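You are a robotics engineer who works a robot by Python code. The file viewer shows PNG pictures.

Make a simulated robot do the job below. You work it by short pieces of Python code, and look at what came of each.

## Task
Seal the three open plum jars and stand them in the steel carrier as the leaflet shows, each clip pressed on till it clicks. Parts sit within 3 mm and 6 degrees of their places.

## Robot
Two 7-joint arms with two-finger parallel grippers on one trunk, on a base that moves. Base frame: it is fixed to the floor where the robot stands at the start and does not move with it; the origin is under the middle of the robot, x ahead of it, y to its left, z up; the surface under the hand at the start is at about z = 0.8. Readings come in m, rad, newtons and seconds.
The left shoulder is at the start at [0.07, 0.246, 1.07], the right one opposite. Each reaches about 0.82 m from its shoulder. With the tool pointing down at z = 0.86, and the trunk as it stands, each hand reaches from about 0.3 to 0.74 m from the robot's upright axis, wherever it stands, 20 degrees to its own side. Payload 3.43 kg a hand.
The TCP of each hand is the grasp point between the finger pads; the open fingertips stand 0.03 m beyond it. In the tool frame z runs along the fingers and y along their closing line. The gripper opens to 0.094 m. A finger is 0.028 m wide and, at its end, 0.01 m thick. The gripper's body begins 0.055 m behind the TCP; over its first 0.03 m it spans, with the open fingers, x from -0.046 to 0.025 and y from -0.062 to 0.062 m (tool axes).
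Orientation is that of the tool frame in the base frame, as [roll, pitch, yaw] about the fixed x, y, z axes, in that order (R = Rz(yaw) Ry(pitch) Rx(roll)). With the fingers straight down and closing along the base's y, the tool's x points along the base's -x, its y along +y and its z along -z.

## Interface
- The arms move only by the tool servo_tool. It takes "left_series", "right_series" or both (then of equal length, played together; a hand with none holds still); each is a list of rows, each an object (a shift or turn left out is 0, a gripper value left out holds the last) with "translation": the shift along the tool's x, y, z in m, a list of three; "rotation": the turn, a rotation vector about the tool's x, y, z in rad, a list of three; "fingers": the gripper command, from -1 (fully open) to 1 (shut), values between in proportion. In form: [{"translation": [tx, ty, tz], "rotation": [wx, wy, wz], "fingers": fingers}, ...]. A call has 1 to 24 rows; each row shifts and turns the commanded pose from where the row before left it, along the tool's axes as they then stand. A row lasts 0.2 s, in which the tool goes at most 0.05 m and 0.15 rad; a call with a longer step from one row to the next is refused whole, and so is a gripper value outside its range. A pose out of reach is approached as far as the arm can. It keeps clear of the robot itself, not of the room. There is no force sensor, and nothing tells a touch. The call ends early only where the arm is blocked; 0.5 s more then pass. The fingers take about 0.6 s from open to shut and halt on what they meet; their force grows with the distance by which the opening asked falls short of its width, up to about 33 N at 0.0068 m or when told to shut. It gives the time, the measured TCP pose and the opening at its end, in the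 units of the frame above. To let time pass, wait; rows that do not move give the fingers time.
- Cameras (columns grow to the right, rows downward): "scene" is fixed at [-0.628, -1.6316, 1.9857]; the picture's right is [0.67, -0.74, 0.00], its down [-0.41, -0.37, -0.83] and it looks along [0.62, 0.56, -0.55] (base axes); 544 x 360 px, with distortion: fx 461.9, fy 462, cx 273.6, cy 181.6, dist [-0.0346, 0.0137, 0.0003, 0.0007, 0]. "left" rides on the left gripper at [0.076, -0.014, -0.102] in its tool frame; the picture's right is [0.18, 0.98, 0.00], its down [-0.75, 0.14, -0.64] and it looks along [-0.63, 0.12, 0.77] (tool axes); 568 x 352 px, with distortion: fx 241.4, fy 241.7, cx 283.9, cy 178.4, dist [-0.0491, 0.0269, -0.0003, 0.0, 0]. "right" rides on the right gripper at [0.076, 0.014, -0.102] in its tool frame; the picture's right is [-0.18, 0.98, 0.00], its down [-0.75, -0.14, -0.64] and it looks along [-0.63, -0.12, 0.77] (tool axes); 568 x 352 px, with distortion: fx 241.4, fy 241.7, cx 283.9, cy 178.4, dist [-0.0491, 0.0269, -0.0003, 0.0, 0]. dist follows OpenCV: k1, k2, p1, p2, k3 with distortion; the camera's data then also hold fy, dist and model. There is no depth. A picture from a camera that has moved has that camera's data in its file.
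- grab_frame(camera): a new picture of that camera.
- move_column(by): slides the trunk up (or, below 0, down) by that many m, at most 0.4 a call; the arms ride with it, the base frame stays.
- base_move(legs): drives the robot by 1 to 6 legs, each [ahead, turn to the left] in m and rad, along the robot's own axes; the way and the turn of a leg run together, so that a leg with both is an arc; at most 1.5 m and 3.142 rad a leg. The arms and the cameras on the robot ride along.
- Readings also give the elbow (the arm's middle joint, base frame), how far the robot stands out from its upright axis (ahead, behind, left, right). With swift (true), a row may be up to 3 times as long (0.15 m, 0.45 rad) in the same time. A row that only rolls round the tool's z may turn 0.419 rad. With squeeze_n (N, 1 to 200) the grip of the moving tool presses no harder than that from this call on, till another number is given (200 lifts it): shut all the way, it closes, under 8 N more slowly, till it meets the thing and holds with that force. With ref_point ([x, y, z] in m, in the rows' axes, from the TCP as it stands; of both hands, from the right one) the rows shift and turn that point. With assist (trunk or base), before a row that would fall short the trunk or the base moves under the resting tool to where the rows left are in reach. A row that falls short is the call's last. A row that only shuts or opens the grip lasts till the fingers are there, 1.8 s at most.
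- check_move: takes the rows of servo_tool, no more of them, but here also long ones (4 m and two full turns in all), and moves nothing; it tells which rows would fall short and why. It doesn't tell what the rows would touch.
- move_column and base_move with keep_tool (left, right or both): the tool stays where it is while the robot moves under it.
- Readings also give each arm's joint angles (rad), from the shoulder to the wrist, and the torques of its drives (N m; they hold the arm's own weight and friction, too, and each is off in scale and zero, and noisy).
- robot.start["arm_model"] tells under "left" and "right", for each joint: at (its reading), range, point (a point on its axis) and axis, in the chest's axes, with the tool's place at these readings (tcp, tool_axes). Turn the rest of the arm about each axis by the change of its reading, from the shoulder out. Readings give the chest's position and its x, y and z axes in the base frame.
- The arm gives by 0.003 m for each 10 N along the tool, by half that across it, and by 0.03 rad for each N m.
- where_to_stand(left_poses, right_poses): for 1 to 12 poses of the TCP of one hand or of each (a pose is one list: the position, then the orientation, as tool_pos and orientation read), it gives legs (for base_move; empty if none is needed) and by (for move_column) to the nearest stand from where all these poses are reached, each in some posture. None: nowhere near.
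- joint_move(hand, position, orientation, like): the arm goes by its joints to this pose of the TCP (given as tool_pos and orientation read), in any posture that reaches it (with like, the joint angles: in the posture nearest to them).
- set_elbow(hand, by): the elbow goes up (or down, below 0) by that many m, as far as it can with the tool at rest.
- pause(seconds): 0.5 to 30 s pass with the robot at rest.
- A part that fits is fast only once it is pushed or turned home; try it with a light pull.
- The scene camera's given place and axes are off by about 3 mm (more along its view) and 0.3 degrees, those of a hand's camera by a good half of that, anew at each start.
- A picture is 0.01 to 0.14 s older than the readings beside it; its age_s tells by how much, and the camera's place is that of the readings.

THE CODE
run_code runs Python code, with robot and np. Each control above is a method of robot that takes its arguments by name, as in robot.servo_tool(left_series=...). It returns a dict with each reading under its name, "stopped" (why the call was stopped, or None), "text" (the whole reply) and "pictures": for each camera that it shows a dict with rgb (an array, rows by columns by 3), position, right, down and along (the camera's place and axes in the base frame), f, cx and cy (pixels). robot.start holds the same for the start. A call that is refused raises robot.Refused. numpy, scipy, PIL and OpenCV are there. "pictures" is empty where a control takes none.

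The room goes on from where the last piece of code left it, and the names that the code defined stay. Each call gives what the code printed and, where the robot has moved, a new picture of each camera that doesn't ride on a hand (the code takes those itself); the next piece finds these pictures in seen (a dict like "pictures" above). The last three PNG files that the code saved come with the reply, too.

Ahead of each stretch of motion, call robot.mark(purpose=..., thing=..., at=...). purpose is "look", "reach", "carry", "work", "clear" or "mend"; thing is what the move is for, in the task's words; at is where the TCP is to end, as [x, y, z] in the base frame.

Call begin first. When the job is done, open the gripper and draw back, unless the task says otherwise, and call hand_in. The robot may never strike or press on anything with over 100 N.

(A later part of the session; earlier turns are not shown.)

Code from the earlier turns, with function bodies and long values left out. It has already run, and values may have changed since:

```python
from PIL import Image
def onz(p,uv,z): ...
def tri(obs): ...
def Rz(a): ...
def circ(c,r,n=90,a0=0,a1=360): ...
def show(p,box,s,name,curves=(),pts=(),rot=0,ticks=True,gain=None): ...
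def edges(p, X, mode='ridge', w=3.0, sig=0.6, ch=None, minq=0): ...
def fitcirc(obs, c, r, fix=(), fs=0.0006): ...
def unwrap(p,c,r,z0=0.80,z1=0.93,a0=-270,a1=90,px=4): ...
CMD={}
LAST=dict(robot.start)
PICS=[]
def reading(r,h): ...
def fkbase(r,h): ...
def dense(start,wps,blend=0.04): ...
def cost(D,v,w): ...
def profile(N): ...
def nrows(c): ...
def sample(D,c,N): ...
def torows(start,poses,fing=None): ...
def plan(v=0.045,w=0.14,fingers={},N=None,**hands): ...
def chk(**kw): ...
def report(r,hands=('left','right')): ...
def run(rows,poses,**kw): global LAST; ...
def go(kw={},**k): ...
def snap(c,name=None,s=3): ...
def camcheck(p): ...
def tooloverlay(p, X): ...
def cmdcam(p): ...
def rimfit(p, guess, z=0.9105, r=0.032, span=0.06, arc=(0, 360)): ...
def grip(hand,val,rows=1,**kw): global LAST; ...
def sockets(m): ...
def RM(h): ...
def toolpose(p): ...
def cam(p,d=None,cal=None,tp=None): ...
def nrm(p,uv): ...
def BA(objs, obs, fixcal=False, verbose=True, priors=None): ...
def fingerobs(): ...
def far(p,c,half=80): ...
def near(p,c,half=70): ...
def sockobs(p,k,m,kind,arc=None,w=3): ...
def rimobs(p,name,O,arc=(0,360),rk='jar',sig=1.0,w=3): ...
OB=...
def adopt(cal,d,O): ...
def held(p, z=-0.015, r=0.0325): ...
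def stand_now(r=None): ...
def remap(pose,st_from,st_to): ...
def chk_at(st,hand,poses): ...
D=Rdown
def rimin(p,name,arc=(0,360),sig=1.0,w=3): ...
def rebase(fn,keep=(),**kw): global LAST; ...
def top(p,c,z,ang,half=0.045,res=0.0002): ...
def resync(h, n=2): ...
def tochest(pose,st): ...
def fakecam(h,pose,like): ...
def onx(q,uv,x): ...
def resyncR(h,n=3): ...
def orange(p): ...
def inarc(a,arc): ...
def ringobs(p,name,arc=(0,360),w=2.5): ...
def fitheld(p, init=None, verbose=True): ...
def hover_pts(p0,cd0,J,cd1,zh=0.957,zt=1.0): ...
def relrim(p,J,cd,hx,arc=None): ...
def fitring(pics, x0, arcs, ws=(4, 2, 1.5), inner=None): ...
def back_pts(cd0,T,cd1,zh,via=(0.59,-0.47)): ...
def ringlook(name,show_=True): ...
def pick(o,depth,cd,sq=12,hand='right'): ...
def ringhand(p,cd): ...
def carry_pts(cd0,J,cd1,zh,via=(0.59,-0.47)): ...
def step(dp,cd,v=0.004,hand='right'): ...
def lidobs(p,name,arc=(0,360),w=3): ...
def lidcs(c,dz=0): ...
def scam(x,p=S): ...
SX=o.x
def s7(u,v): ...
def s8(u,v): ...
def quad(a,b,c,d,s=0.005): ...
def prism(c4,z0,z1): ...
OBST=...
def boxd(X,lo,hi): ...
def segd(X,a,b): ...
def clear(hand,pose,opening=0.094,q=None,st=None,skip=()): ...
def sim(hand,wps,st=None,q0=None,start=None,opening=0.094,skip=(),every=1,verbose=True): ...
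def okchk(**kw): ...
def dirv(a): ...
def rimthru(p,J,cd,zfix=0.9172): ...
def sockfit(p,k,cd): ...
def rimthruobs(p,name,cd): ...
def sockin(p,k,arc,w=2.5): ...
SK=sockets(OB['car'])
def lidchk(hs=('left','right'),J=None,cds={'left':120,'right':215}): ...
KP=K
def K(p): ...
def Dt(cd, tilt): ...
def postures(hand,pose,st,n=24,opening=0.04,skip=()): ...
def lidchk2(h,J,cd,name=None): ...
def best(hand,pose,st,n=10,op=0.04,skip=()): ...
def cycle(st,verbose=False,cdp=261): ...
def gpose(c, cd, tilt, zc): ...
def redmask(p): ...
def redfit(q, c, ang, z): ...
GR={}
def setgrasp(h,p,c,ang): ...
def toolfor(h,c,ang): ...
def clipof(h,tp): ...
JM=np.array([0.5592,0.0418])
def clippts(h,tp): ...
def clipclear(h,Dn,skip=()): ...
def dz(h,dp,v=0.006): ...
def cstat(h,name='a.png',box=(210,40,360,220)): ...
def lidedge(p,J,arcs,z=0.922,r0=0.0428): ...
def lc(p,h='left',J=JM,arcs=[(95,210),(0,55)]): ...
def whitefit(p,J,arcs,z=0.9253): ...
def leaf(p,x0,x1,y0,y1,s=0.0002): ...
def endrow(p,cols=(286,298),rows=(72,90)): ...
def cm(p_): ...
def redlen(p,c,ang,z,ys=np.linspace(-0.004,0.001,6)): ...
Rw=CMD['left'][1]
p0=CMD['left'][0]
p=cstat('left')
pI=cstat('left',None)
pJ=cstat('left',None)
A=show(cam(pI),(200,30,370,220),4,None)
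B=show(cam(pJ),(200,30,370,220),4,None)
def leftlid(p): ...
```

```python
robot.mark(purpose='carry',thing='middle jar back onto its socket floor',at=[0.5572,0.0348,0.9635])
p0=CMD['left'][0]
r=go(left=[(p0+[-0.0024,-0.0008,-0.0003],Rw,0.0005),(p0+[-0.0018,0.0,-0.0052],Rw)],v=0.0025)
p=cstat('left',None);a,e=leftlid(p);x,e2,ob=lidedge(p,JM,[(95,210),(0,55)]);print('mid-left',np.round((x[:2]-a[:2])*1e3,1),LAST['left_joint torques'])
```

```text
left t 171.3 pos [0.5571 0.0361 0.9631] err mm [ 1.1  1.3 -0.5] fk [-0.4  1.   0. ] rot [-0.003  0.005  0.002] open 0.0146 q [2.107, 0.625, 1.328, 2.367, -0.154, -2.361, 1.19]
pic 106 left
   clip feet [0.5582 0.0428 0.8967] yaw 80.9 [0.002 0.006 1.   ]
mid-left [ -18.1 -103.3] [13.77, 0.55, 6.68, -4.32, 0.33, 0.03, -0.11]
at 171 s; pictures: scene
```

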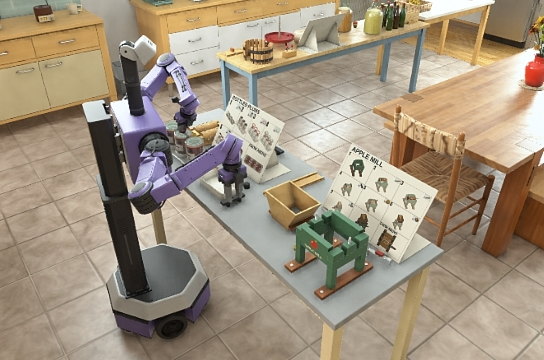

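```python
stN=stand_now();print(stN)
OBST['jars']=np.vstack([OBST['jars'],np.array([[*(np.array([0.5581,0.0421])+s*np.array([0.158,0.987])),0.94] for s in np.linspace(-0.048,0.048,20)])])
def chest2w(x,y,z,cd,st): return remap((np.array([x,y,z]),D(cd)),np.zeros(4),st)
trL=chest2w(0.42,0.17,1.0,165,np.array([*stN[:3],0]));print(trL[0])
WL=[(CMD['left'][0]+[0,-0.004,0.04],Rw,0.02),([0.60,0.0,1.015],Dt(105,-18),0.04),trL]
qT,_,_=sim('left',WL,opening=0.03,skip=('jars',))
qR=np.array(LAST['right_joint angles'])
def sweep(h,pose,q,sts,op=0.035):
    return min(((round(float(c[0]),3),)+c[1:]+(tuple(np.round(s,2)),) for s in sts for c in [clear(h,remap(pose,stN,np.array(s)),op,q,np.array(s))]))
for dz_,yb in [(0.12,-0.33),(0.15,-0.34)]:
    print('--- trunk',dz_)
    sts=[(0.245,-0.01,h_,dz_) for h_ in range(-22,-92,-6)]+[(0.245,y,-90,dz_) for y in np.linspace(-0.01,yb,6)]
    print('L sweep',sweep('left',trL,qT,sts));print('R sweep',sweep('right',CMD['right'],qR,sts+[(0.245,yb,h_,dz_) for h_ in range(-90,16,5)]))
    sD=np.array([0.245,yb,-90,dz_]);s0_=remap(trL,stN,sD);print(s0_[0])
    q1,_,_=sim('left',[([0.585,-0.89,1.0],D(79),0.05),([0.59,-0.91,0.93],D(80),0.03),([0.59,-0.91,0.86],D(80))],st=sD,q0=qT,start=s0_,opening=0.035,skip=('millfeet',))
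    for hC in (0,6,12):
        sC=np.array([0.245,yb,hC,dz_]);s0_=remap(CMD['right'],stN,sC);print(' heading',hC,s0_[0])
        q2,_,_=sim('right',[([0.58,-1.0,1.03],D(84),0.06),([0.552,-1.08,0.94],D(80),0.03),([0.552,-1.08,0.86],D(80))],st=sC,q0=qR,start=s0_,opening=0.035,skip=('appleleaf','millfeet'))
    q3,_,_=sim('right',[([0.552,-1.08,0.94],D(80),0.03),([0.58,-0.98,1.02],D(88),0.05),([0.645,-0.55,1.04],D(160),0.12),([0.55,-0.09,1.04],D(255),0.04),([*OB['JR'],0.96],D(261))],st=sC,q0=q2,start=(np.array([0.552,-1.08,0.86]),D(80)),opening=0.02,skip=('jars','millfeet','appleleaf','mill'))
```

```text
[  0.2446  -0.0104 -22.2845   0.0021]
[ 0.6977 -0.0124  1.    ]
min clear 0.053 ('plumleaf', 'tip', array([ 0.698, -0.012,  1.   ])) ik err 0.0001 q end [ 2.09  0.91  1.36  2.05 -0.56 -1.97  1.49]
--- trunk 0.12
L sweep (0.101, 'plumleaf', 'tip', (np.float64(0.24), np.float64(-0.01), np.float64(-34.0), np.float64(0.12)))
R sweep (0.109, 'mill', 'tip', (np.float64(0.24), np.float64(-0.33), np.float64(-25.0), np.float64(0.12)))
[ 0.415  -0.75    1.1179]
min clear 0.022 ('appleleaf', 'tip', array([ 0.59, -0.91,  0.86])) ik err 0.0002 q end [ 1.46  0.86  1.32  1.27 -1.12 -1.46  0.67]
 heading 0 [ 0.517  -0.8525  1.1279]
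min clear 0.046 ('mill', 'body', array([ 0.552, -1.08 ,  0.898])) ik err 0.0000 q end [ 1.69  1.63  0.98  1.02 -0.92 -1.38  1.48]
 heading 6 [ 0.5701 -0.8212  1.1279]
min clear 0.045 ('mill', 'fore', array([ 0.552, -1.08 ,  0.86 ])) ik err 0.0002 q end [ 2.07  1.88  0.86  1.04 -1.12 -1.54  1.51]
 heading 12 [ 0.6197 -0.7846  1.1279]
min clear 0.032 ('mill', 'fore', array([ 0.552, -1.08 ,  0.86 ])) ik err 0.0001 q end [ 2.3   2.12  1.03  1.02 -1.38 -1.78  1.53]
min clear 0.078 ('plumleaf', 'tip', array([ 0.627, -0.467,  1.04 ])) ik err 0.0001 q end [ 1.48 -0.28  1.53  1.36 -1.06 -1.86  1.03]
--- trunk 0.15
L sweep (0.116, 'plumleaf', 'tip', (np.float64(0.24), np.float64(-0.01), np.float64(-34.0), np.float64(0.15)))
R sweep (0.139, 'mill', 'tip', (np.float64(0.24), np.float64(-0.34), np.float64(-25.0), np.float64(0.15)))
[ 0.415  -0.76    1.1479]
min clear 0.022 ('appleleaf', 'tip', array([ 0.59, -0.91,  0.86])) ik err 0.0001 q end [ 1.41  0.86  1.31  1.27 -1.17 -1.39  0.65]
 heading 0 [ 0.517  -0.8625  1.1579]
min clear 0.046 ('mill', 'body', array([ 0.552, -1.08 ,  0.899])) ik err 0.0000 q end [ 1.7   1.59  0.84  1.02 -0.88 -1.26  1.44]
 heading 6 [ 0.5701 -0.8312  1.1579]
min clear 0.046 ('mill', 'body', array([ 0.552, -1.08 ,  0.899])) ik err 0.0002 q end [ 2.15  1.89  0.72  1.04 -1.15 -1.46  1.5 ]
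 heading 12 [ 0.6197 -0.7946  1.1579]
min clear 0.037 ('mill', 'fore', array([ 0.552, -1.08 ,  0.86 ])) ik err 0.0001 q end [ 2.35  2.16  0.95  1.03 -1.43 -1.71  1.51]
min clear 0.078 ('plumleaf', 'tip', array([ 0.627, -0.467,  1.04 ])) ik err 0.0001 q end [ 1.49 -0.32  1.43  1.29 -1.08 -1.74  0.95]
at 171 s; pictures: none, as the robot has not moved
```

```python
robot.mark(purpose='clear',thing='first clip',at=[0.67,0.0,1.0])
r=grip('left',0.27)
r=go(left=[(CMD['left'][0]+[0,-0.003,0.035],Rw)],v=0.02)
p=snap('left');show(cam(p),(190,0,380,230),4.5,'a.png')
trL=chest2w(0.395,0.17,1.005,165,np.array([*stN[:3],0]))
WL=[([0.60,0.005,1.018],Dt(105,-18),0.04),trL]
sim('left',WL,opening=0.035,skip=('jars',));okchk(left=WL)
```

```text
left t 171.9 pos [0.557 0.036 0.963] err mm [ 1.   1.2 -0.6] fk [ 1.1  0.7 -1. ] rot [-0.002  0.005  0.002] open 0.0337 q [2.108, 0.623, 1.326, 2.365, -0.155, -2.361, 1.19]
left t 173.2 pos [0.5575 0.032  0.9979] err mm [ 1.5  0.2 -0.7] fk [1.8 0.  0. ] rot [-0.003  0.005  0.002] open 0.0337 q [2.225, 0.618, 1.342, 2.325, -0.009, -2.41, 1.171]
pic 107 left
min clear 0.077 ('plumleaf', 'tip', array([ 0.675, -0.003,  1.005])) ik err 0.0001 q end [ 2.14  0.95  1.35  2.14 -0.52 -1.97  1.54]
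11 rows: every row is in reach
at 173 s; pictures: scene, a.png
```

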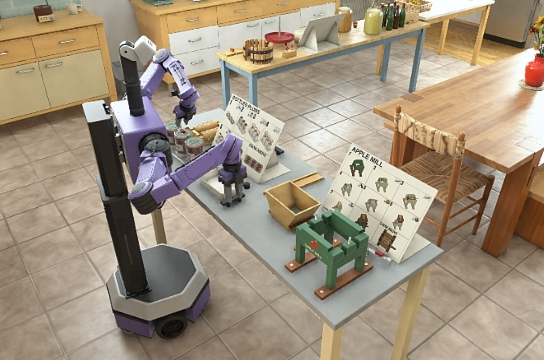

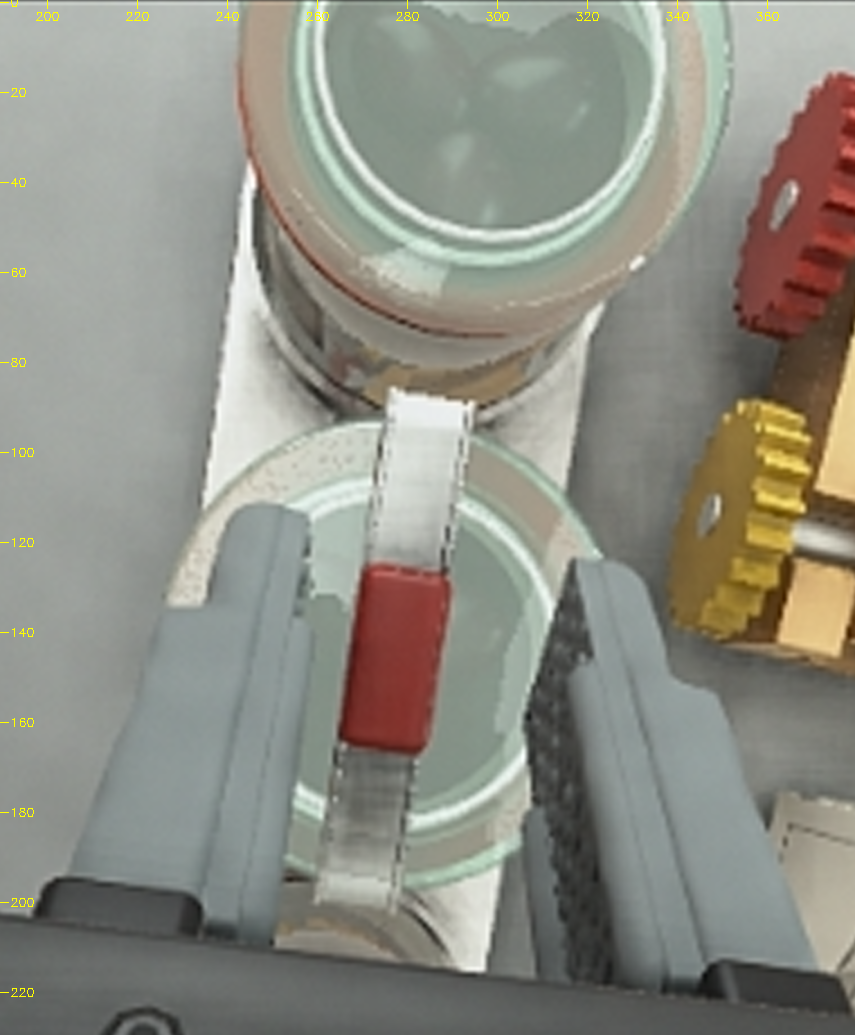

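```python
ps=snap('scene');S_=scam(SX,ps);st=stand_now()
def cw(P): return np.array(P)@Rz(np.radians(st[2])).T+[st[0],st[1],0]
def vline(x,y,z0=0.3,z1=1.15): return cw([[x,y,z] for z in np.linspace(z0,z1,25)])
show(S_,(70,60,230,345),4,'a.png',curves=[vline(-0.24,-0.07),vline(-0.12,-0.07),vline(-0.24,0.07)])
q=cam(PICS[90])
for uv in [(167,121),(157,186)]:print(np.round(Rz(np.radians(-st[2]))@(onz(q,uv,0.3)-[st[0],st[1],0]),3))
```

```text
pic 108 scene
[-0.051  0.124  0.3  ]
[-0.016 -0.092  0.3  ]
at 173 s; pictures: a.png
```

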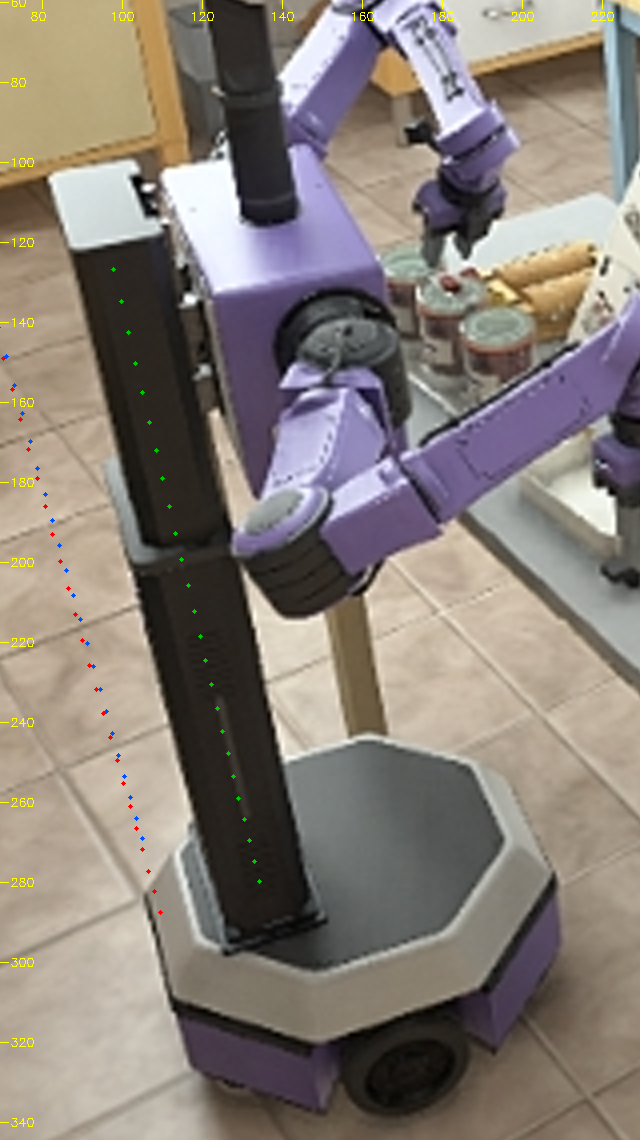

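```python
A=show(PICS[72],(70,95,170,310),4.5,None,gain=(0,200));B=show(PICS[108],(70,95,170,310),4.5,None,gain=(0,200));Image.fromarray(np.hstack([A,B])).save('a.png')
for z in (0.24,0.28,0.32):
    print(z,[np.round(Rz(np.radians(-st[2]))@(onz(S_,uv,z)-[st[0],st[1],0]),3)[:2] for uv in [(126,297),(150,289),(142,309),(209,279),(160,243.5),(106,283)]])
for z in (0.8,0.85,0.9):
    print(z,[np.round(Rz(np.radians(-st[2]))@(onz(S_,uv,z)-[st[0],st[1],0]),3)[:2] for uv in [(103,199),(126,196),(96,176)]])
for z in (1.2,1.25,1.3):
    print(z,[np.round(Rz(np.radians(-st[2]))@(onz(S_,uv,z)-[st[0],st[1],0]),3)[:2] for uv in [(88,122),(110,117.5),(82,103),(103,99.5)]])
```

```text
0.24 [array([-0.178, -0.106]), array([-0.058, -0.104]), array([-0.123, -0.215]), array([ 0.234, -0.166]), array([0.073, 0.213]), array([-0.253,  0.033])]
0.28 [array([-0.179, -0.145]), array([-0.061, -0.144]), array([-0.125, -0.253]), array([ 0.224, -0.204]), array([0.066, 0.166]), array([-0.252, -0.01 ])]
0.32 [array([-0.179, -0.185]), array([-0.064, -0.183]), array([-0.126, -0.29 ]), array([ 0.214, -0.242]), array([0.06 , 0.119]), array([-0.251, -0.053])]
0.8 [array([-0.167, -0.05 ]), array([-0.072, -0.071]), array([-0.169,  0.153])]
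0.85 [array([-0.168, -0.125]), array([-0.077, -0.145]), array([-0.17 ,  0.069])]
0.9 [array([-0.17 , -0.201]), array([-0.082, -0.22 ]), array([-0.171, -0.014])]
1.2 [array([-0.153, -0.117]), array([-0.071, -0.114]), array([-0.153,  0.075]), array([-0.07 ,  0.073])]
1.25 [array([-0.156, -0.226]), array([-0.079, -0.224]), array([-0.156, -0.047]), array([-0.078, -0.049])]
1.3 [array([-0.158, -0.336]), array([-0.087, -0.333]), array([-0.159, -0.168]), array([-0.086, -0.17 ])]
at 173 s; pictures: a.png
```

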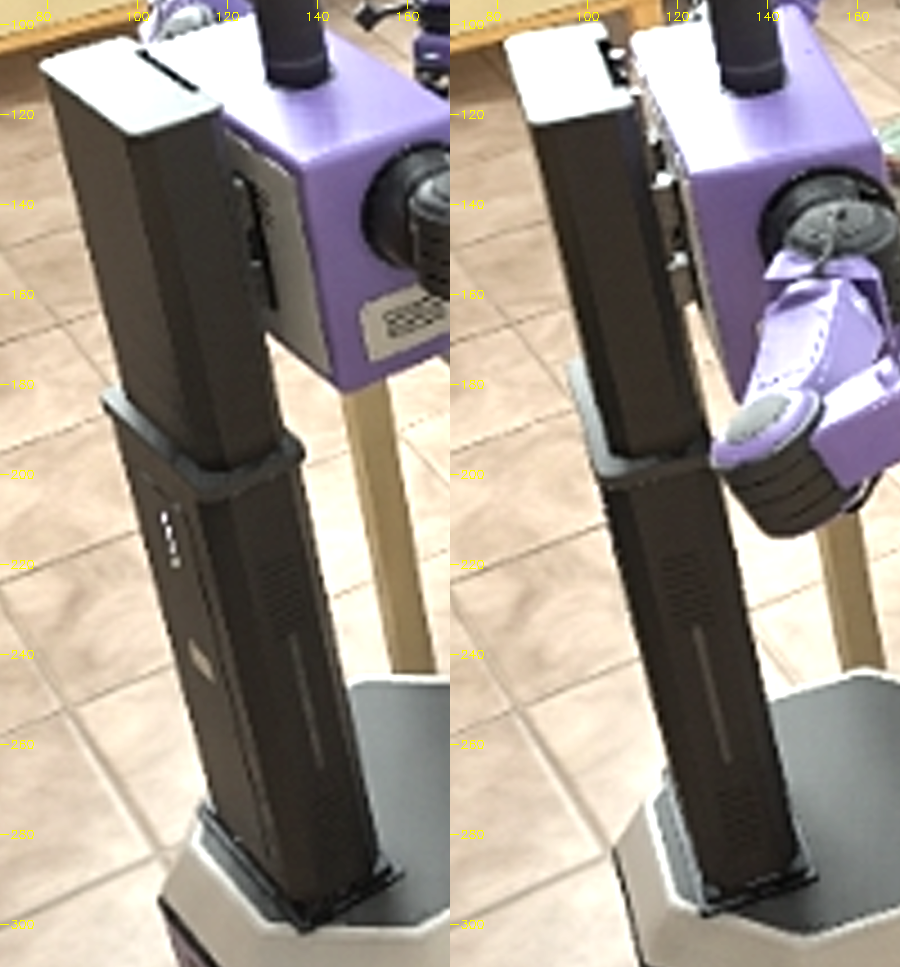

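```python
q=cam(PICS[90]);e1=onz(q,(178.5,30),0.797);e2=onz(q,(162,190),0.797);print('edge',e1,e2,[0.488+(y-0.43)*(0.291/1.575) for y in (e1[1],e2[1])])
robot.mark(purpose='reach',thing='second clip (by the apple leaflet)',at=[0.59,-0.91,0.86])
r=go(left=WL)
r=rebase(robot.move_column,by=0.125)
st=stand_now()
r=rebase(robot.base_move,legs=[[0,float(np.radians(-97-st[2]))],[0.325,0]])
print(r['stopped'])
pl=snap('left','l.png',2)
```

```text
edge [0.4474 0.1895 0.797 ] [ 0.4126 -0.0129  0.797 ] [np.float64(0.4435568765853105), np.float64(0.4061716284850298)]
left t 175.9 pos [ 0.6747 -0.0008  1.0046] err mm [ 0.1  2.1 -0.4] fk [1.8 1.  0.6] rot [-0.001  0.006  0.004] open 0.0337 q [2.143, 0.953, 1.349, 2.131, -0.51, -1.969, 1.536]
stand [  0.2467  -0.0112 -22.2792   0.0018] -> [  0.2452  -0.0106 -22.2792   0.1269] [0.2423, -0.008, -0.393]
left t 178.1 pos [ 0.675  -0.0025  1.1272] err mm [ 1.9 -0.2 -2.9] fk [ 1.9  0.7 -1.5] rot [-0.001  0.007  0.004] open 0.0337 q [2.129, 0.955, 1.358, 2.133, -0.517, -1.97, 1.539]
right t 178.1 pos [ 0.2982 -0.5955  1.1339] err mm [ 1.6  0.9 -1.2] fk [ 1.1  0.6 -0.4] rot [-0.    -0.001 -0.004] open 0.0348 q [1.63, 2.058, 1.925, 2.1, -0.389, -2.51, 2.377]
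stand [  0.2452  -0.0106 -22.2792   0.1269] -> [  0.2044  -0.3364 -97.1748   0.1259] [0.209, -0.333, -1.701]
left t 184.0 pos [ 0.3257 -0.7485  1.1293] err mm [ 1.8 -1.2  0.2] fk [ 1.3 -1.4 -0.2] rot [0.002 0.003 0.001] open 0.0337 q [2.135, 0.956, 1.358, 2.136, -0.518, -1.97, 1.539]
right t 184.0 pos [-0.3482 -0.54    1.1351] err mm [-0.4 -1.3  1. ] fk [ 1.  -0.6  0.2] rot [-0.001 -0.    -0.006] open 0.0348 q [1.627, 2.059, 1.93, 2.1, -0.386, -2.51, 2.377]
None
pic 109 left
at 184 s; pictures: scene, l.png
```

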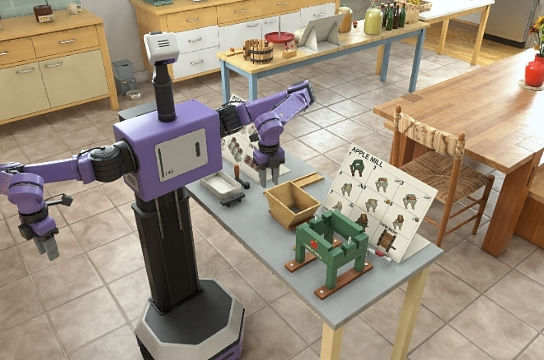

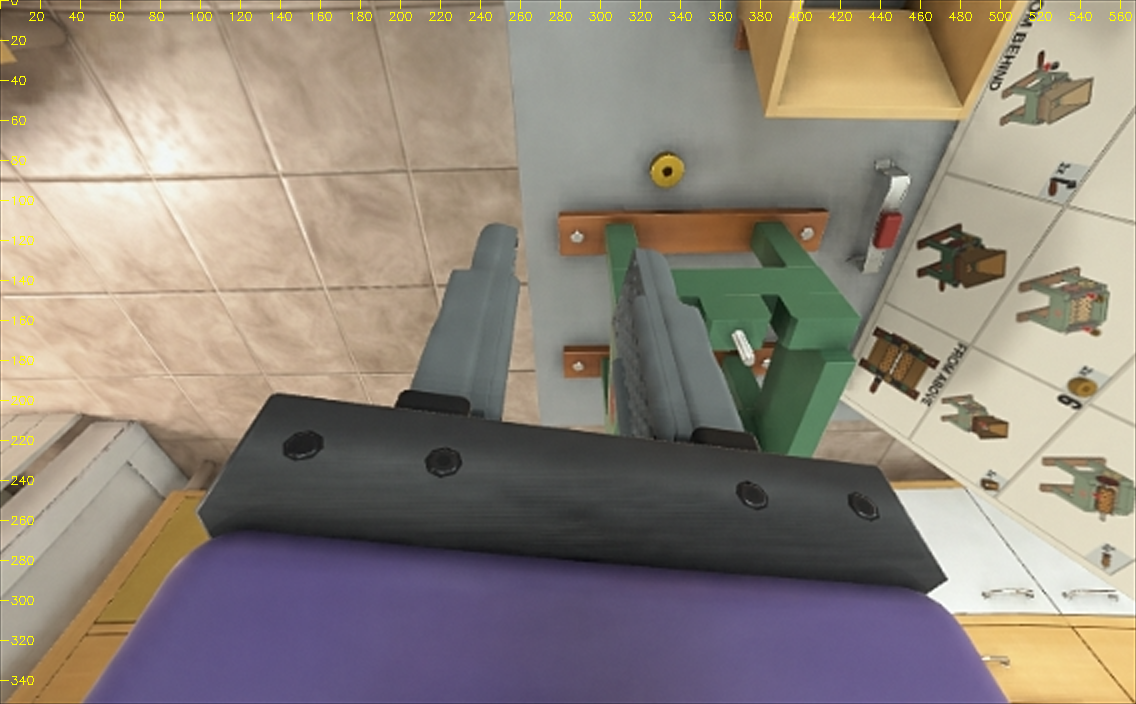

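```python
q=cam(pl);pk109=pl
c,L_,W_,A_=redfit(q,onz(q,(443.5,115),0.836),np.radians(85),0.836);print(c,L_,W_,A_)
print('ends',onz(q,(449.5,85.5),0.829),onz(q,(436,135),0.829))
BLa=np.array([0.658,-0.74,0.802]);BRa=np.array([0.584,-1.151,0.802])
mc=np.array([(0.487,-0.905,0.988),(0.453,-1.085,0.988),(0.285,-1.055,0.988),(0.318,-0.872,0.988)])
show(q,(340,30,568,290),4,'a.png',curves=[np.linspace(BLa,BRa,40),np.vstack([np.linspace(mc[i],mc[(i+1)%4],15) for i in range(4)]),np.linspace(BRa,[0.731,-1.178,1.063],30)])
print('leaf bottom',onz(q,(474,80),0.799),onz(q,(443,152),0.799),onz(q,(420,198),0.799),'foot',onz(q,(414,106),0.815),onz(q,(406,126),0.815))
```

```text
[ 0.5817 -0.909   0.836 ] 0.03406445779999297 0.01947844773974395 86.57022818271884
ends [ 0.5851 -0.8594  0.829 ] [ 0.5809 -0.9541  0.829 ]
leaf bottom [ 0.6438 -0.8716  0.799 ] [ 0.6222 -1.0224  0.799 ] [ 0.5944 -1.159   0.799 ] foot [ 0.5377 -0.8926  0.815 ] [ 0.5278 -0.9317  0.815 ]
at 184 s; pictures: a.png
```

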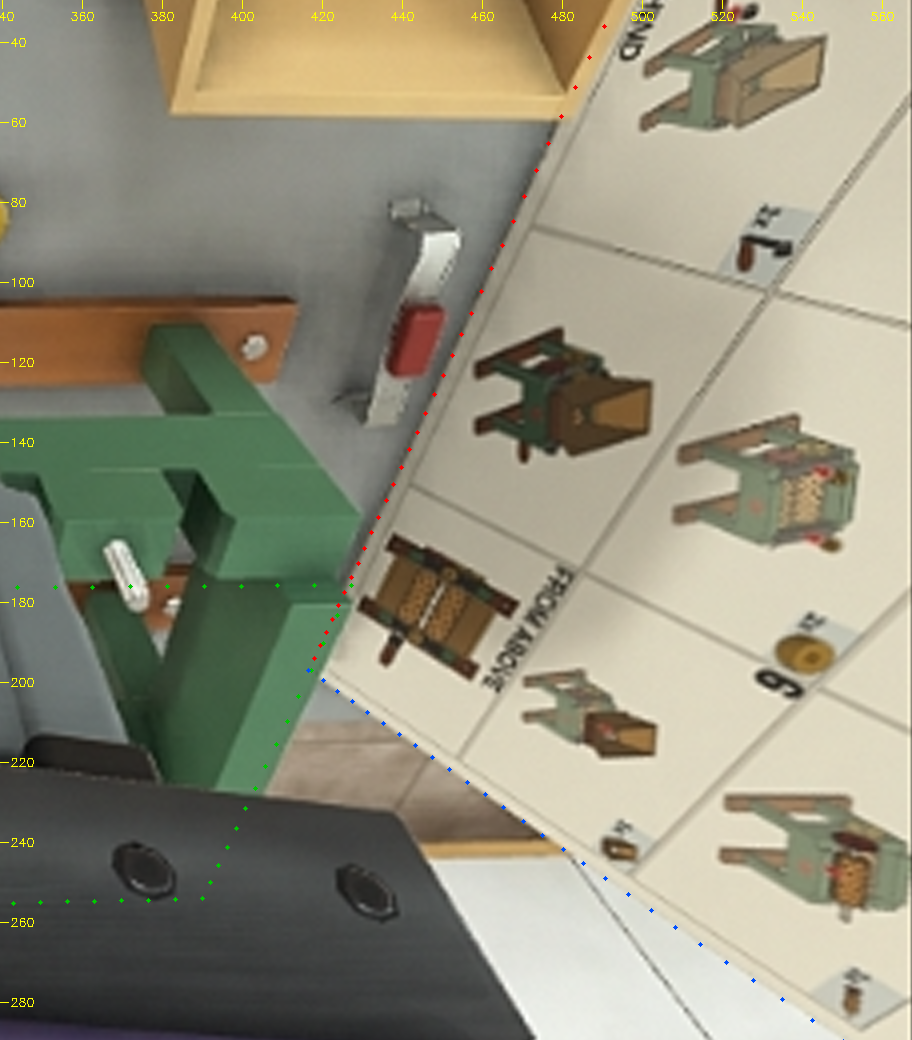

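```python
KP['K1']=[0.5828,-0.908]
WL=[([0.50,-0.83,1.10],D(78),0.06),([0.585,-0.905,1.02],D(87),0.05),([*KP['K1'],0.885],D(87))]
qq,_,_=sim('left',WL,opening=0.034);print(clear('left',(np.array([*KP['K1'],0.86]),D(87)),0.034,qq,stand_now(),skip=('millfeet','appleleaf')))
if okchk(left=WL):
    r=go(left=WL)
    pl=snap('left','l.png',2);pm1=pl
    show(cam(pl),(225,0,345,220),5,'a.png')
```

```text
min clear 0.040 ('appleleaf', 'tip', array([ 0.583, -0.908,  0.885])) ik err 0.0001 q end [ 1.6   1.17  1.19  1.45 -1.1  -1.44  0.76]
(np.float64(0.044647145278293734), 'hopper', 'cam')
13 rows: every row is in reach
left t 187.0 pos [ 0.5825 -0.9079  0.8852] err mm [-0.3  0.1  0.2] fk [1.2 0.9 0.7] rot [0.005 0.007 0.004] open 0.0337 q [1.625, 1.161, 1.154, 1.436, -1.077, -1.433, 0.744]
pic 110 left
at 187 s; pictures: scene, l.png, a.png
```

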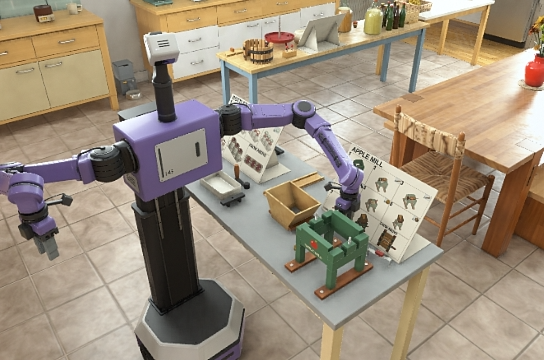

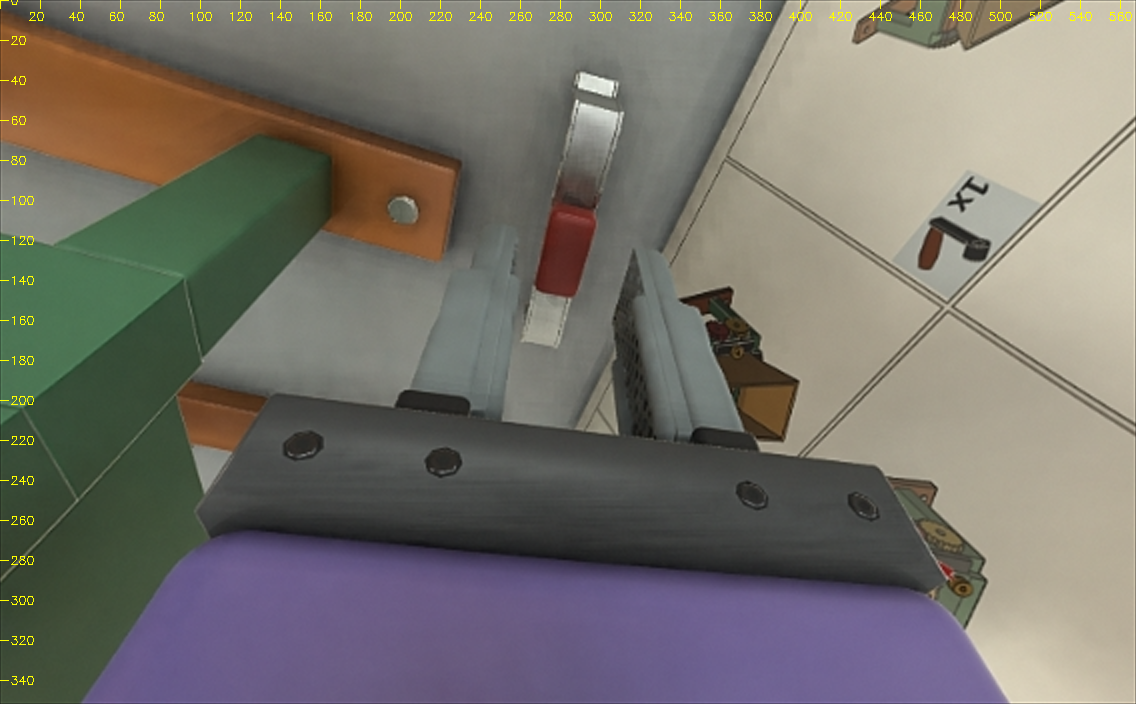

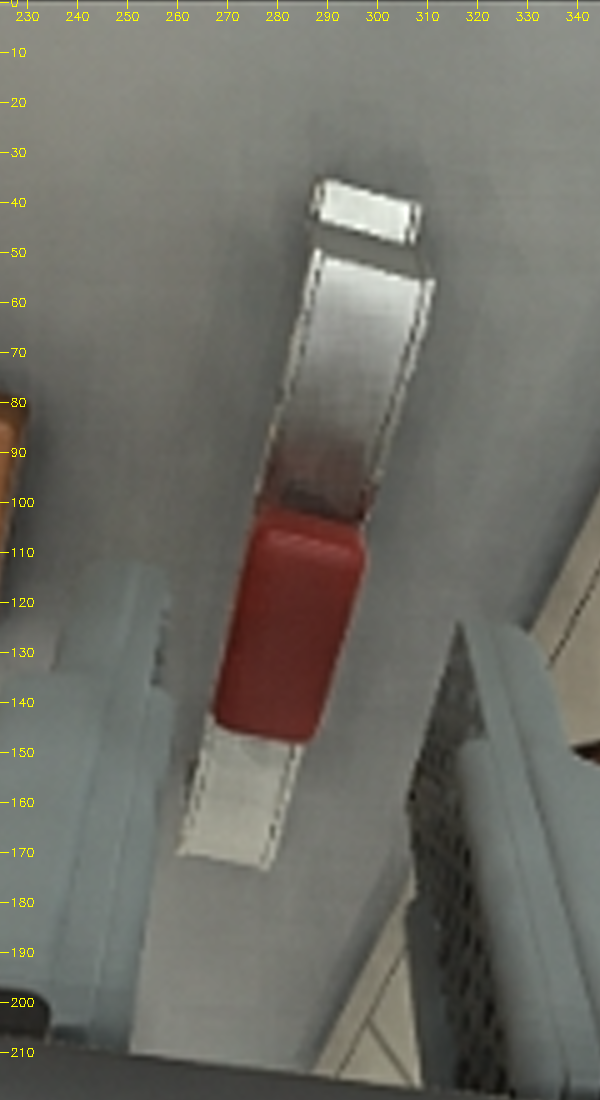

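```python
def clipfit(p,foot,near,far,verbose=True):
    q=cam(p);F=np.array([onz(q,u,0.7967) for u in foot]);N=np.array([onz(q,u,0.8277) for u in near]);E=np.array([onz(q,u,0.8285) for u in far])
    ax=N.mean(0)-E.mean(0);ang=np.arctan2(ax[1],ax[0]);u=np.array([np.cos(ang),np.sin(ang),0])
    c1=(N.mean(0)+E.mean(0))/2;c2=F.mean(0)-0.050*u
    print('len %.4f'%np.linalg.norm(ax[:2]),'ang %.1f'%np.degrees(ang),'by ends',np.round(c1[:2],4),'by foot',np.round(c2[:2],4),'w',[round(float(np.linalg.norm(X[0]-X[1])),4) for X in (F,N,E)])
    return c1,c2,np.degrees(ang)
c1,c2,ang=clipfit(pm1,[(288.3,35.2),(309,40.3)],[(287.6,50.0),(311.2,55.8)],[(260.2,170.2),(278.5,173.2)])
q=cam(pm1)
for z in (0.836,0.838,0.84):print(z,'red far edge',onz(q,(277,147.2),z),'red near top',onz(q,(286.8,107.5),z))
print('red near base',onz(q,(287,102),0.829),'tool',q['tool'][0])
```

```text
len 0.0931 ang 84.4 by ends [ 0.5821 -0.9094] by foot [ 0.5821 -0.9097] w [0.0149, 0.0147, 0.0155]
0.836 red far edge [ 0.5807 -0.9263  0.836 ] red near top [ 0.5834 -0.895   0.836 ]
0.838 red far edge [ 0.5806 -0.925   0.838 ] red near top [ 0.5833 -0.8942  0.838 ]
0.84 red far edge [ 0.5805 -0.9238  0.84  ] red near top [ 0.5832 -0.8933  0.84  ]
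red near base [ 0.5835 -0.8941  0.829 ] tool [ 0.5834 -0.9074  0.8849]
at 187 s; pictures: none, as the robot has not moved
```

```python
t=cam(pm1)['tool'][0];tg=CMD['left'][0]+np.array([0.5821,-0.9095,0.8615])-t
r=go(left=[([tg[0],tg[1],tg[2]+0.012],D(84.2),0.004),(tg,D(84.2))],v=0.012)
pm2=snap('left');q=cam(pm2);print(q['tool'][0])
def clipmodel(c,ang,z0=0.7967):
    M=Rz(np.radians(ang));P=[[0.050,s*0.0075,0] for s in (-1,1)]+[[0.0463,s*0.0075,0.031] for s in (-1,1)]+[[-0.0466,s*0.0076,0.0318] for s in (-1,1)]+[[a*0.0152,s*0.0072,0.0425] for a in (-1,1) for s in (-1,1)]
    return np.array(P)@M.T+[c[0],c[1],z0]
show(q,(235,20,335,215),5.5,'a.png',curves=[clipmodel([0.5821,-0.9095],84.4)])
```

```text
left t 188.3 pos [ 0.5815 -0.9106  0.8605] err mm [ 0.  -0.5 -1.1] fk [-0.1  0.8 -0.7] rot [0.004 0.007 0.004] open 0.0337 q [1.578, 1.122, 1.138, 1.393, -1.094, -1.361, 0.661]
pic 111 left
[ 0.5817 -0.9097  0.8607]
at 188 s; pictures: scene, a.png
```

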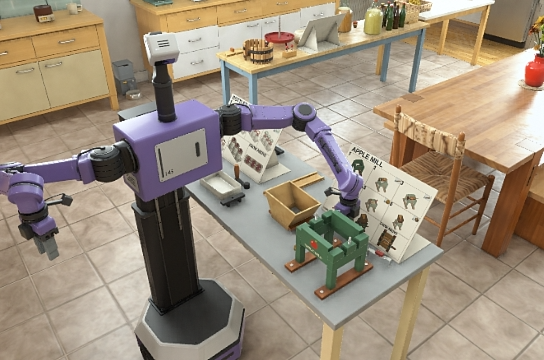

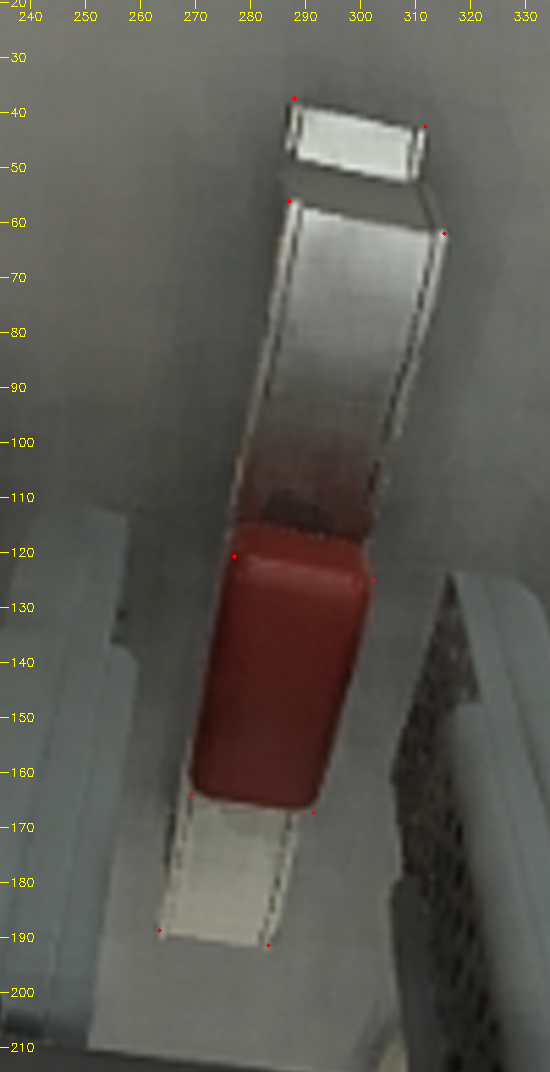

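```python
r=go(left=[(CMD['left'][0]+[0.0003,0,0.0014],D(84.2))],v=0.004,fingers={'left':0.55})
r=grip('left',1)
pm3=snap('left');q=cam(pm3);print(q['tool'][0])
show(q,(235,20,335,215),5.5,'a.png',curves=[clipmodel([0.5821,-0.9095],84.4)])
```

```text
left t 189.3 pos [ 0.583  -0.9094  0.8623] err mm [ 1.2  0.7 -0.7] fk [ 0.3  1.8 -0.9] rot [0.004 0.007 0.004] open 0.0208 q [1.581, 1.127, 1.138, 1.398, -1.094, -1.365, 0.663]
left t 189.9 pos [ 0.583  -0.9094  0.8623] err mm [ 1.2  0.7 -0.7] fk [ 0.3  1.8 -0.9] rot [0.004 0.007 0.004] open 0.0148 q [1.581, 1.127, 1.138, 1.398, -1.094, -1.365, 0.661]
pic 112 left
[ 0.5829 -0.9085  0.862 ]
at 190 s; pictures: scene, a.png
```

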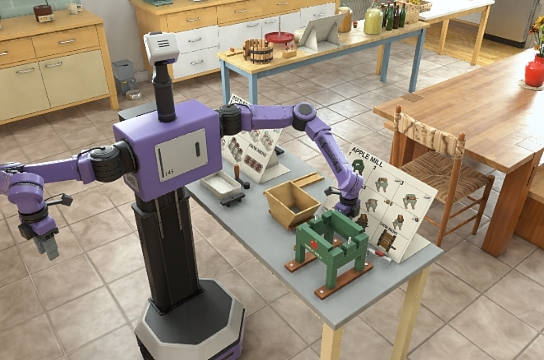

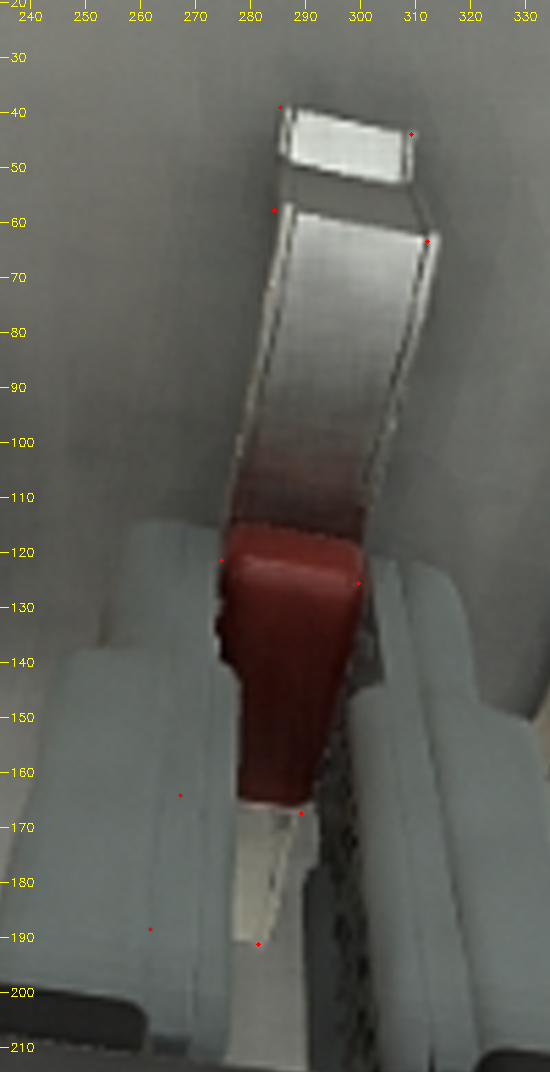

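```python
setgrasp('left',pm3,[0.5826,-0.9095,0.7967],84.4);print(GR['left'])
stN=stand_now();stC=np.array([stN[0],stN[1],12,stN[3]])
trL=chest2w(0.385,0.26,1.11,228,np.array([*stN[:3],0]));print(trL[0],remap(trL,stN,stC)[0])
P0=CMD['left'][0]
WL=[([P0[0],P0[1],1.0],D(86),0.04),([0.54,-0.84,1.09],D(108),0.04),trL]
qT,_,_=sim('left',WL,opening=0.016,skip=('millfeet',));print(clipclear('left',dense(CMD['left'],WL)))
sts=[(stN[0],stN[1],h_,stN[3]) for h_ in range(-97,17,4)]
print('L',sweep('left',trL,qT,sts,0.016),clipclear('left',[remap(trL,stN,np.array(s)) for s in sts for _ in range(3)]));print('R',sweep('right',CMD['right'],np.array(LAST['right_joint angles']),sts))
s0_=remap(trL,stN,stC)
sim('left',[([0.573,0.13,1.06],D(258),0.03),([0.5762,0.1454,0.96],D(261))],st=stC,q0=qT,start=s0_,opening=0.016,skip=('jars',))
qR=np.array(LAST['right_joint angles'])
for hC in (10,13,16):
    sC=np.array([stN[0],stN[1],hC,stN[3]]);s0_=remap(CMD['right'],stN,sC);print(' heading',hC,s0_[0])
    q2,_,_=sim('right',[([0.57,-1.02,1.04],D(84),0.06),([0.552,-1.08,0.94],D(80),0.03),([0.552,-1.08,0.862],D(80))],st=sC,q0=qR,start=s0_,opening=0.035,skip=('appleleaf','millfeet'))
    q3,_,_=sim('right',[([0.552,-1.08,0.94],D(80),0.03),([0.58,-0.98,1.02],D(88),0.05),([0.62,-0.55,1.05],D(160),0.12),([0.55,-0.09,1.04],D(255),0.04),([*OB['JR'],0.95],D(261))],st=sC,q0=q2,start=(np.array([0.552,-1.08,0.862]),D(80)),opening=0.02,skip=('jars','millfeet','appleleaf','mill'))
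okchk(left=WL)
```

```text
(array([-0.0013,  0.0002,  0.0653]), array([[ 1.    , -0.0008,  0.004 ],
       [-0.0008, -1.    , -0.0068],
       [ 0.004 ,  0.0068, -1.    ]]))
[ 0.4141 -0.7485  1.11  ] [0.5268 0.0004 1.11  ]
min clear 0.041 ('appleleaf', 'tip', array([ 0.582, -0.91 ,  0.871])) ik err 0.0001 q end [ 2.27  1.25  1.16  2.22 -0.57 -2.03  2.46]
{'plumleaf': 0.399, 'appleleaf': 0.033, 'hopper': 0.054, 'mill': 0.064, 'millfeet': 0.04, 'rollers': 0.829, 'jars': 0.624, 'crank': 0.454, 'tray': 0.337, 'prop': 0.711}
L (0.081, 'plumleaf', 'tip', (np.float64(0.2), np.float64(-0.33), np.float64(-41.0), np.float64(0.13))) {'plumleaf': 0.027, 'appleleaf': 0.184, 'hopper': 0.131, 'mill': 0.114, 'millfeet': 0.24, 'rollers': 0.176, 'jars': 0.097, 'crank': 0.163, 'tray': 0.202, 'prop': 0.106}
R (0.115, 'mill', 'tip', (np.float64(0.2), np.float64(-0.33), np.float64(-21.0), np.float64(0.13)))
min clear 0.095 ('rollers', 'tip', array([0.576, 0.145, 0.96 ])) ik err 0.0002 q end [ 1.95  1.34  1.01  1.86 -1.05 -1.64  2.19]
 heading 10 [ 0.5629 -0.801   1.1341]
min clear 0.046 ('mill', 'body', array([ 0.552, -1.08 ,  0.901])) ik err 0.0002 q end [ 2.11  1.85  0.79  0.93 -1.08 -1.52  1.49]
min clear 0.096 ('hopper', 'tip', array([ 0.595, -0.82 ,  1.031])) ik err 0.0001 q end [ 1.4  -0.32  1.56  1.2  -1.13 -1.88  0.88]
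 heading 13 [ 0.5869 -0.7816  1.1341]
min clear 0.041 ('mill', 'fore', array([ 0.552, -1.08 ,  0.862])) ik err 0.0002 q end [ 2.25  1.99  0.89  0.92 -1.25 -1.65  1.51]
min clear 0.096 ('hopper', 'tip', array([ 0.595, -0.82 ,  1.031])) ik err 0.0002 q end [ 1.43 -0.25  1.54  1.26 -1.11 -1.86  0.92]
 heading 16 [ 0.6098 -0.761   1.1341]
min clear 0.036 ('mill', 'fore', array([ 0.552, -1.08 ,  0.862])) ik err 0.0001 q end [ 2.33  2.09  1.01  0.9  -1.39 -1.76  1.5 ]
min clear 0.096 ('hopper', 'tip', array([ 0.595, -0.82 ,  1.031])) ik err 0.0001 q end [ 1.46 -0.18  1.52  1.33 -1.1  -1.83  0.95]
11 rows: every row is in reach
at 190 s; pictures: scene
```

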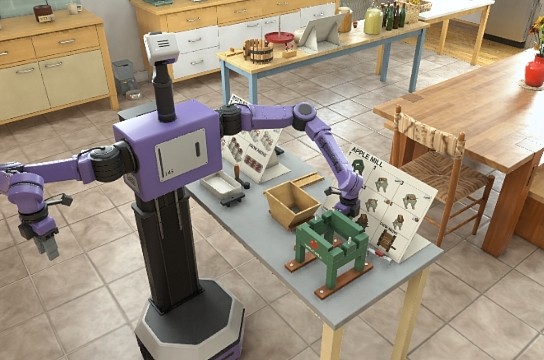

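```python
trL=chest2w(0.38,0.25,1.135,228,np.array([*stN[:3],0]))
WL=[([P0[0],P0[1],1.0],D(86),0.04),([0.54,-0.84,1.10],D(108),0.04),trL]
qT,_,_=sim('left',WL,opening=0.016,skip=('millfeet',))
print(clipclear('left',[remap(trL,stN,np.array(s)) for s in sts for _ in range(3)]))
robot.mark(purpose='carry',thing='second clip',at=[0.5762,0.1454,0.962])
if okchk(left=WL):
    r=go(left=WL)
    if not r['stopped']:
        r=rebase(robot.base_move,legs=[[0,float(np.radians(12-stand_now()[2]))]]);print(r['stopped'])
        pl=snap('left','l.png',2);pr=snap('right','r.png',2)
```

```text
min clear 0.041 ('appleleaf', 'tip', array([ 0.582, -0.91 ,  0.871])) ik err 0.0001 q end [ 2.34  1.21  1.17  2.21 -0.47 -2.07  2.51]
{'plumleaf': 0.048, 'appleleaf': 0.204, 'hopper': 0.156, 'mill': 0.131, 'millfeet': 0.265, 'rollers': 0.202, 'jars': 0.122, 'crank': 0.186, 'tray': 0.225, 'prop': 0.126}
12 rows: every row is in reach
left t 192.9 pos [ 0.4046 -0.7427  1.1344] err mm [-0.2 -0.4 -0.6] fk [ 1.2  1.7 -0.3] rot [0.001 0.004 0.004] open 0.0148 q [2.314, 1.222, 1.199, 2.215, -0.466, -2.084, 2.52]
stand [  0.2044  -0.334  -97.1748   0.1263] -> [ 0.2044 -0.3342 13.1024  0.1263] [0.2044, -0.3344, 0.23]
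left t 198.0 pos [ 0.5171 -0.005   1.1362] err mm [-0.8 -0.3  1.2] fk [-1.3  0.4  0.7] rot [-0.003 -0.     0.002] open 0.0148 q [2.318, 1.218, 1.197, 2.213, -0.466, -2.084, 2.52]
right t 198.0 pos [ 0.5867 -0.7832  1.1351] err mm [-1.1 -2.   1. ] fk [-1.9 -0.6  1.1] rot [ 0.    -0.001 -0.005] open 0.0348 q [1.625, 2.059, 1.932, 2.098, -0.386, -2.512, 2.375]
None
pic 113 left
pic 114 right
at 198 s; pictures: scene, l.png, r.png
```

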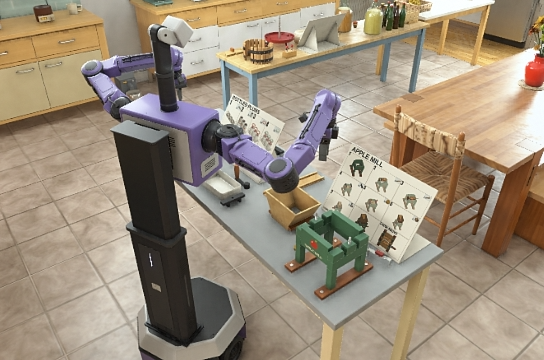

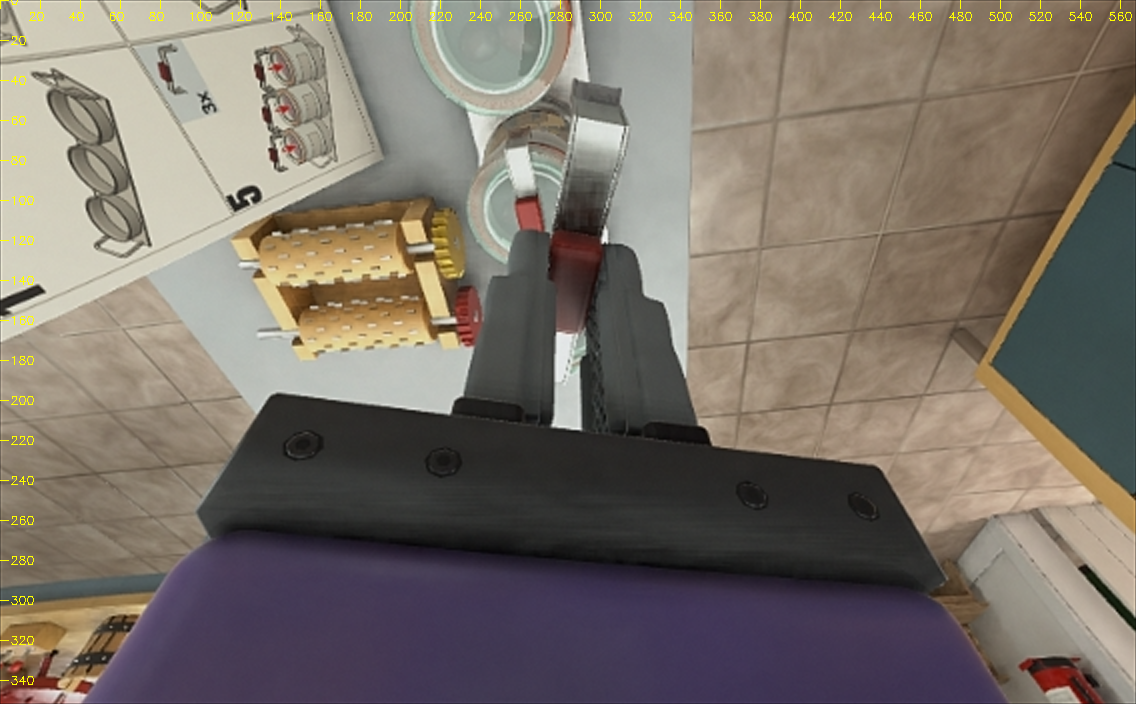

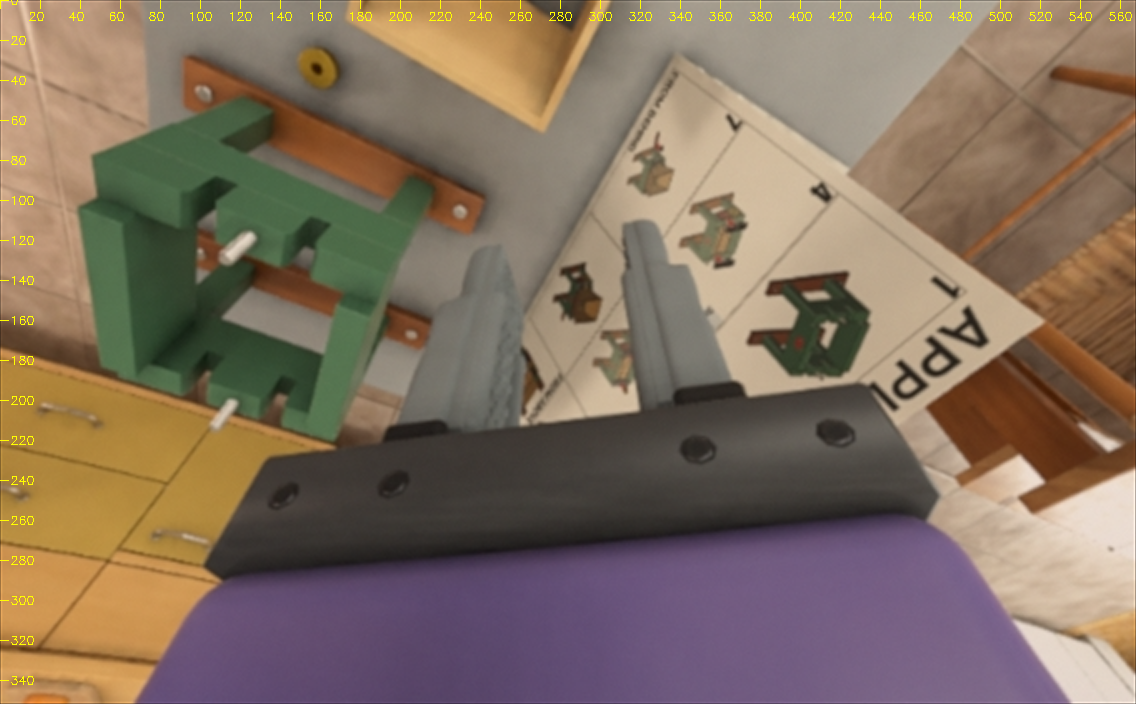

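```python
pm4=pl
def inhand(h,p):
    c,M=clipof(h,cam(p)['tool']);return clipmodel([0,0],0,0)@M.T+c
A=show(cam(pm3),(265,30,325,200),6,None,curves=[inhand('left',pm3)]);B=show(cam(pm4),(265,30,325,200),6,None,curves=[inhand('left',pm4)]);Image.fromarray(np.hstack([A,B])).save('a.png')
q=cam(pr);show(q,(20,20,300,240),4,'b.png',curves=[np.vstack([np.linspace(mc[i],mc[(i+1)%4],15) for i in range(4)]),clipmodel([0.552,-1.08],80)])
print('pins',tri([(cam(pk109),(374,181)),(q,(113,129))]))
ps=snap('scene');S_=scam(SX,ps);print(onz(S_,(379,252.8),0.836),onz(S_,(368,248.5),0.829),onz(S_,(389.5,259.3),0.829))
```

```text
pins (array([ 0.4151, -0.8919,  0.9956]), [array([-0. , -0.5]), array([-0.2,  0.5])])
pic 115 scene
[ 0.5486 -1.0833  0.836 ] [ 0.5486 -1.0374  0.829 ] [ 0.5516 -1.1261  0.829 ]
at 198 s; pictures: a.png, b.png
```

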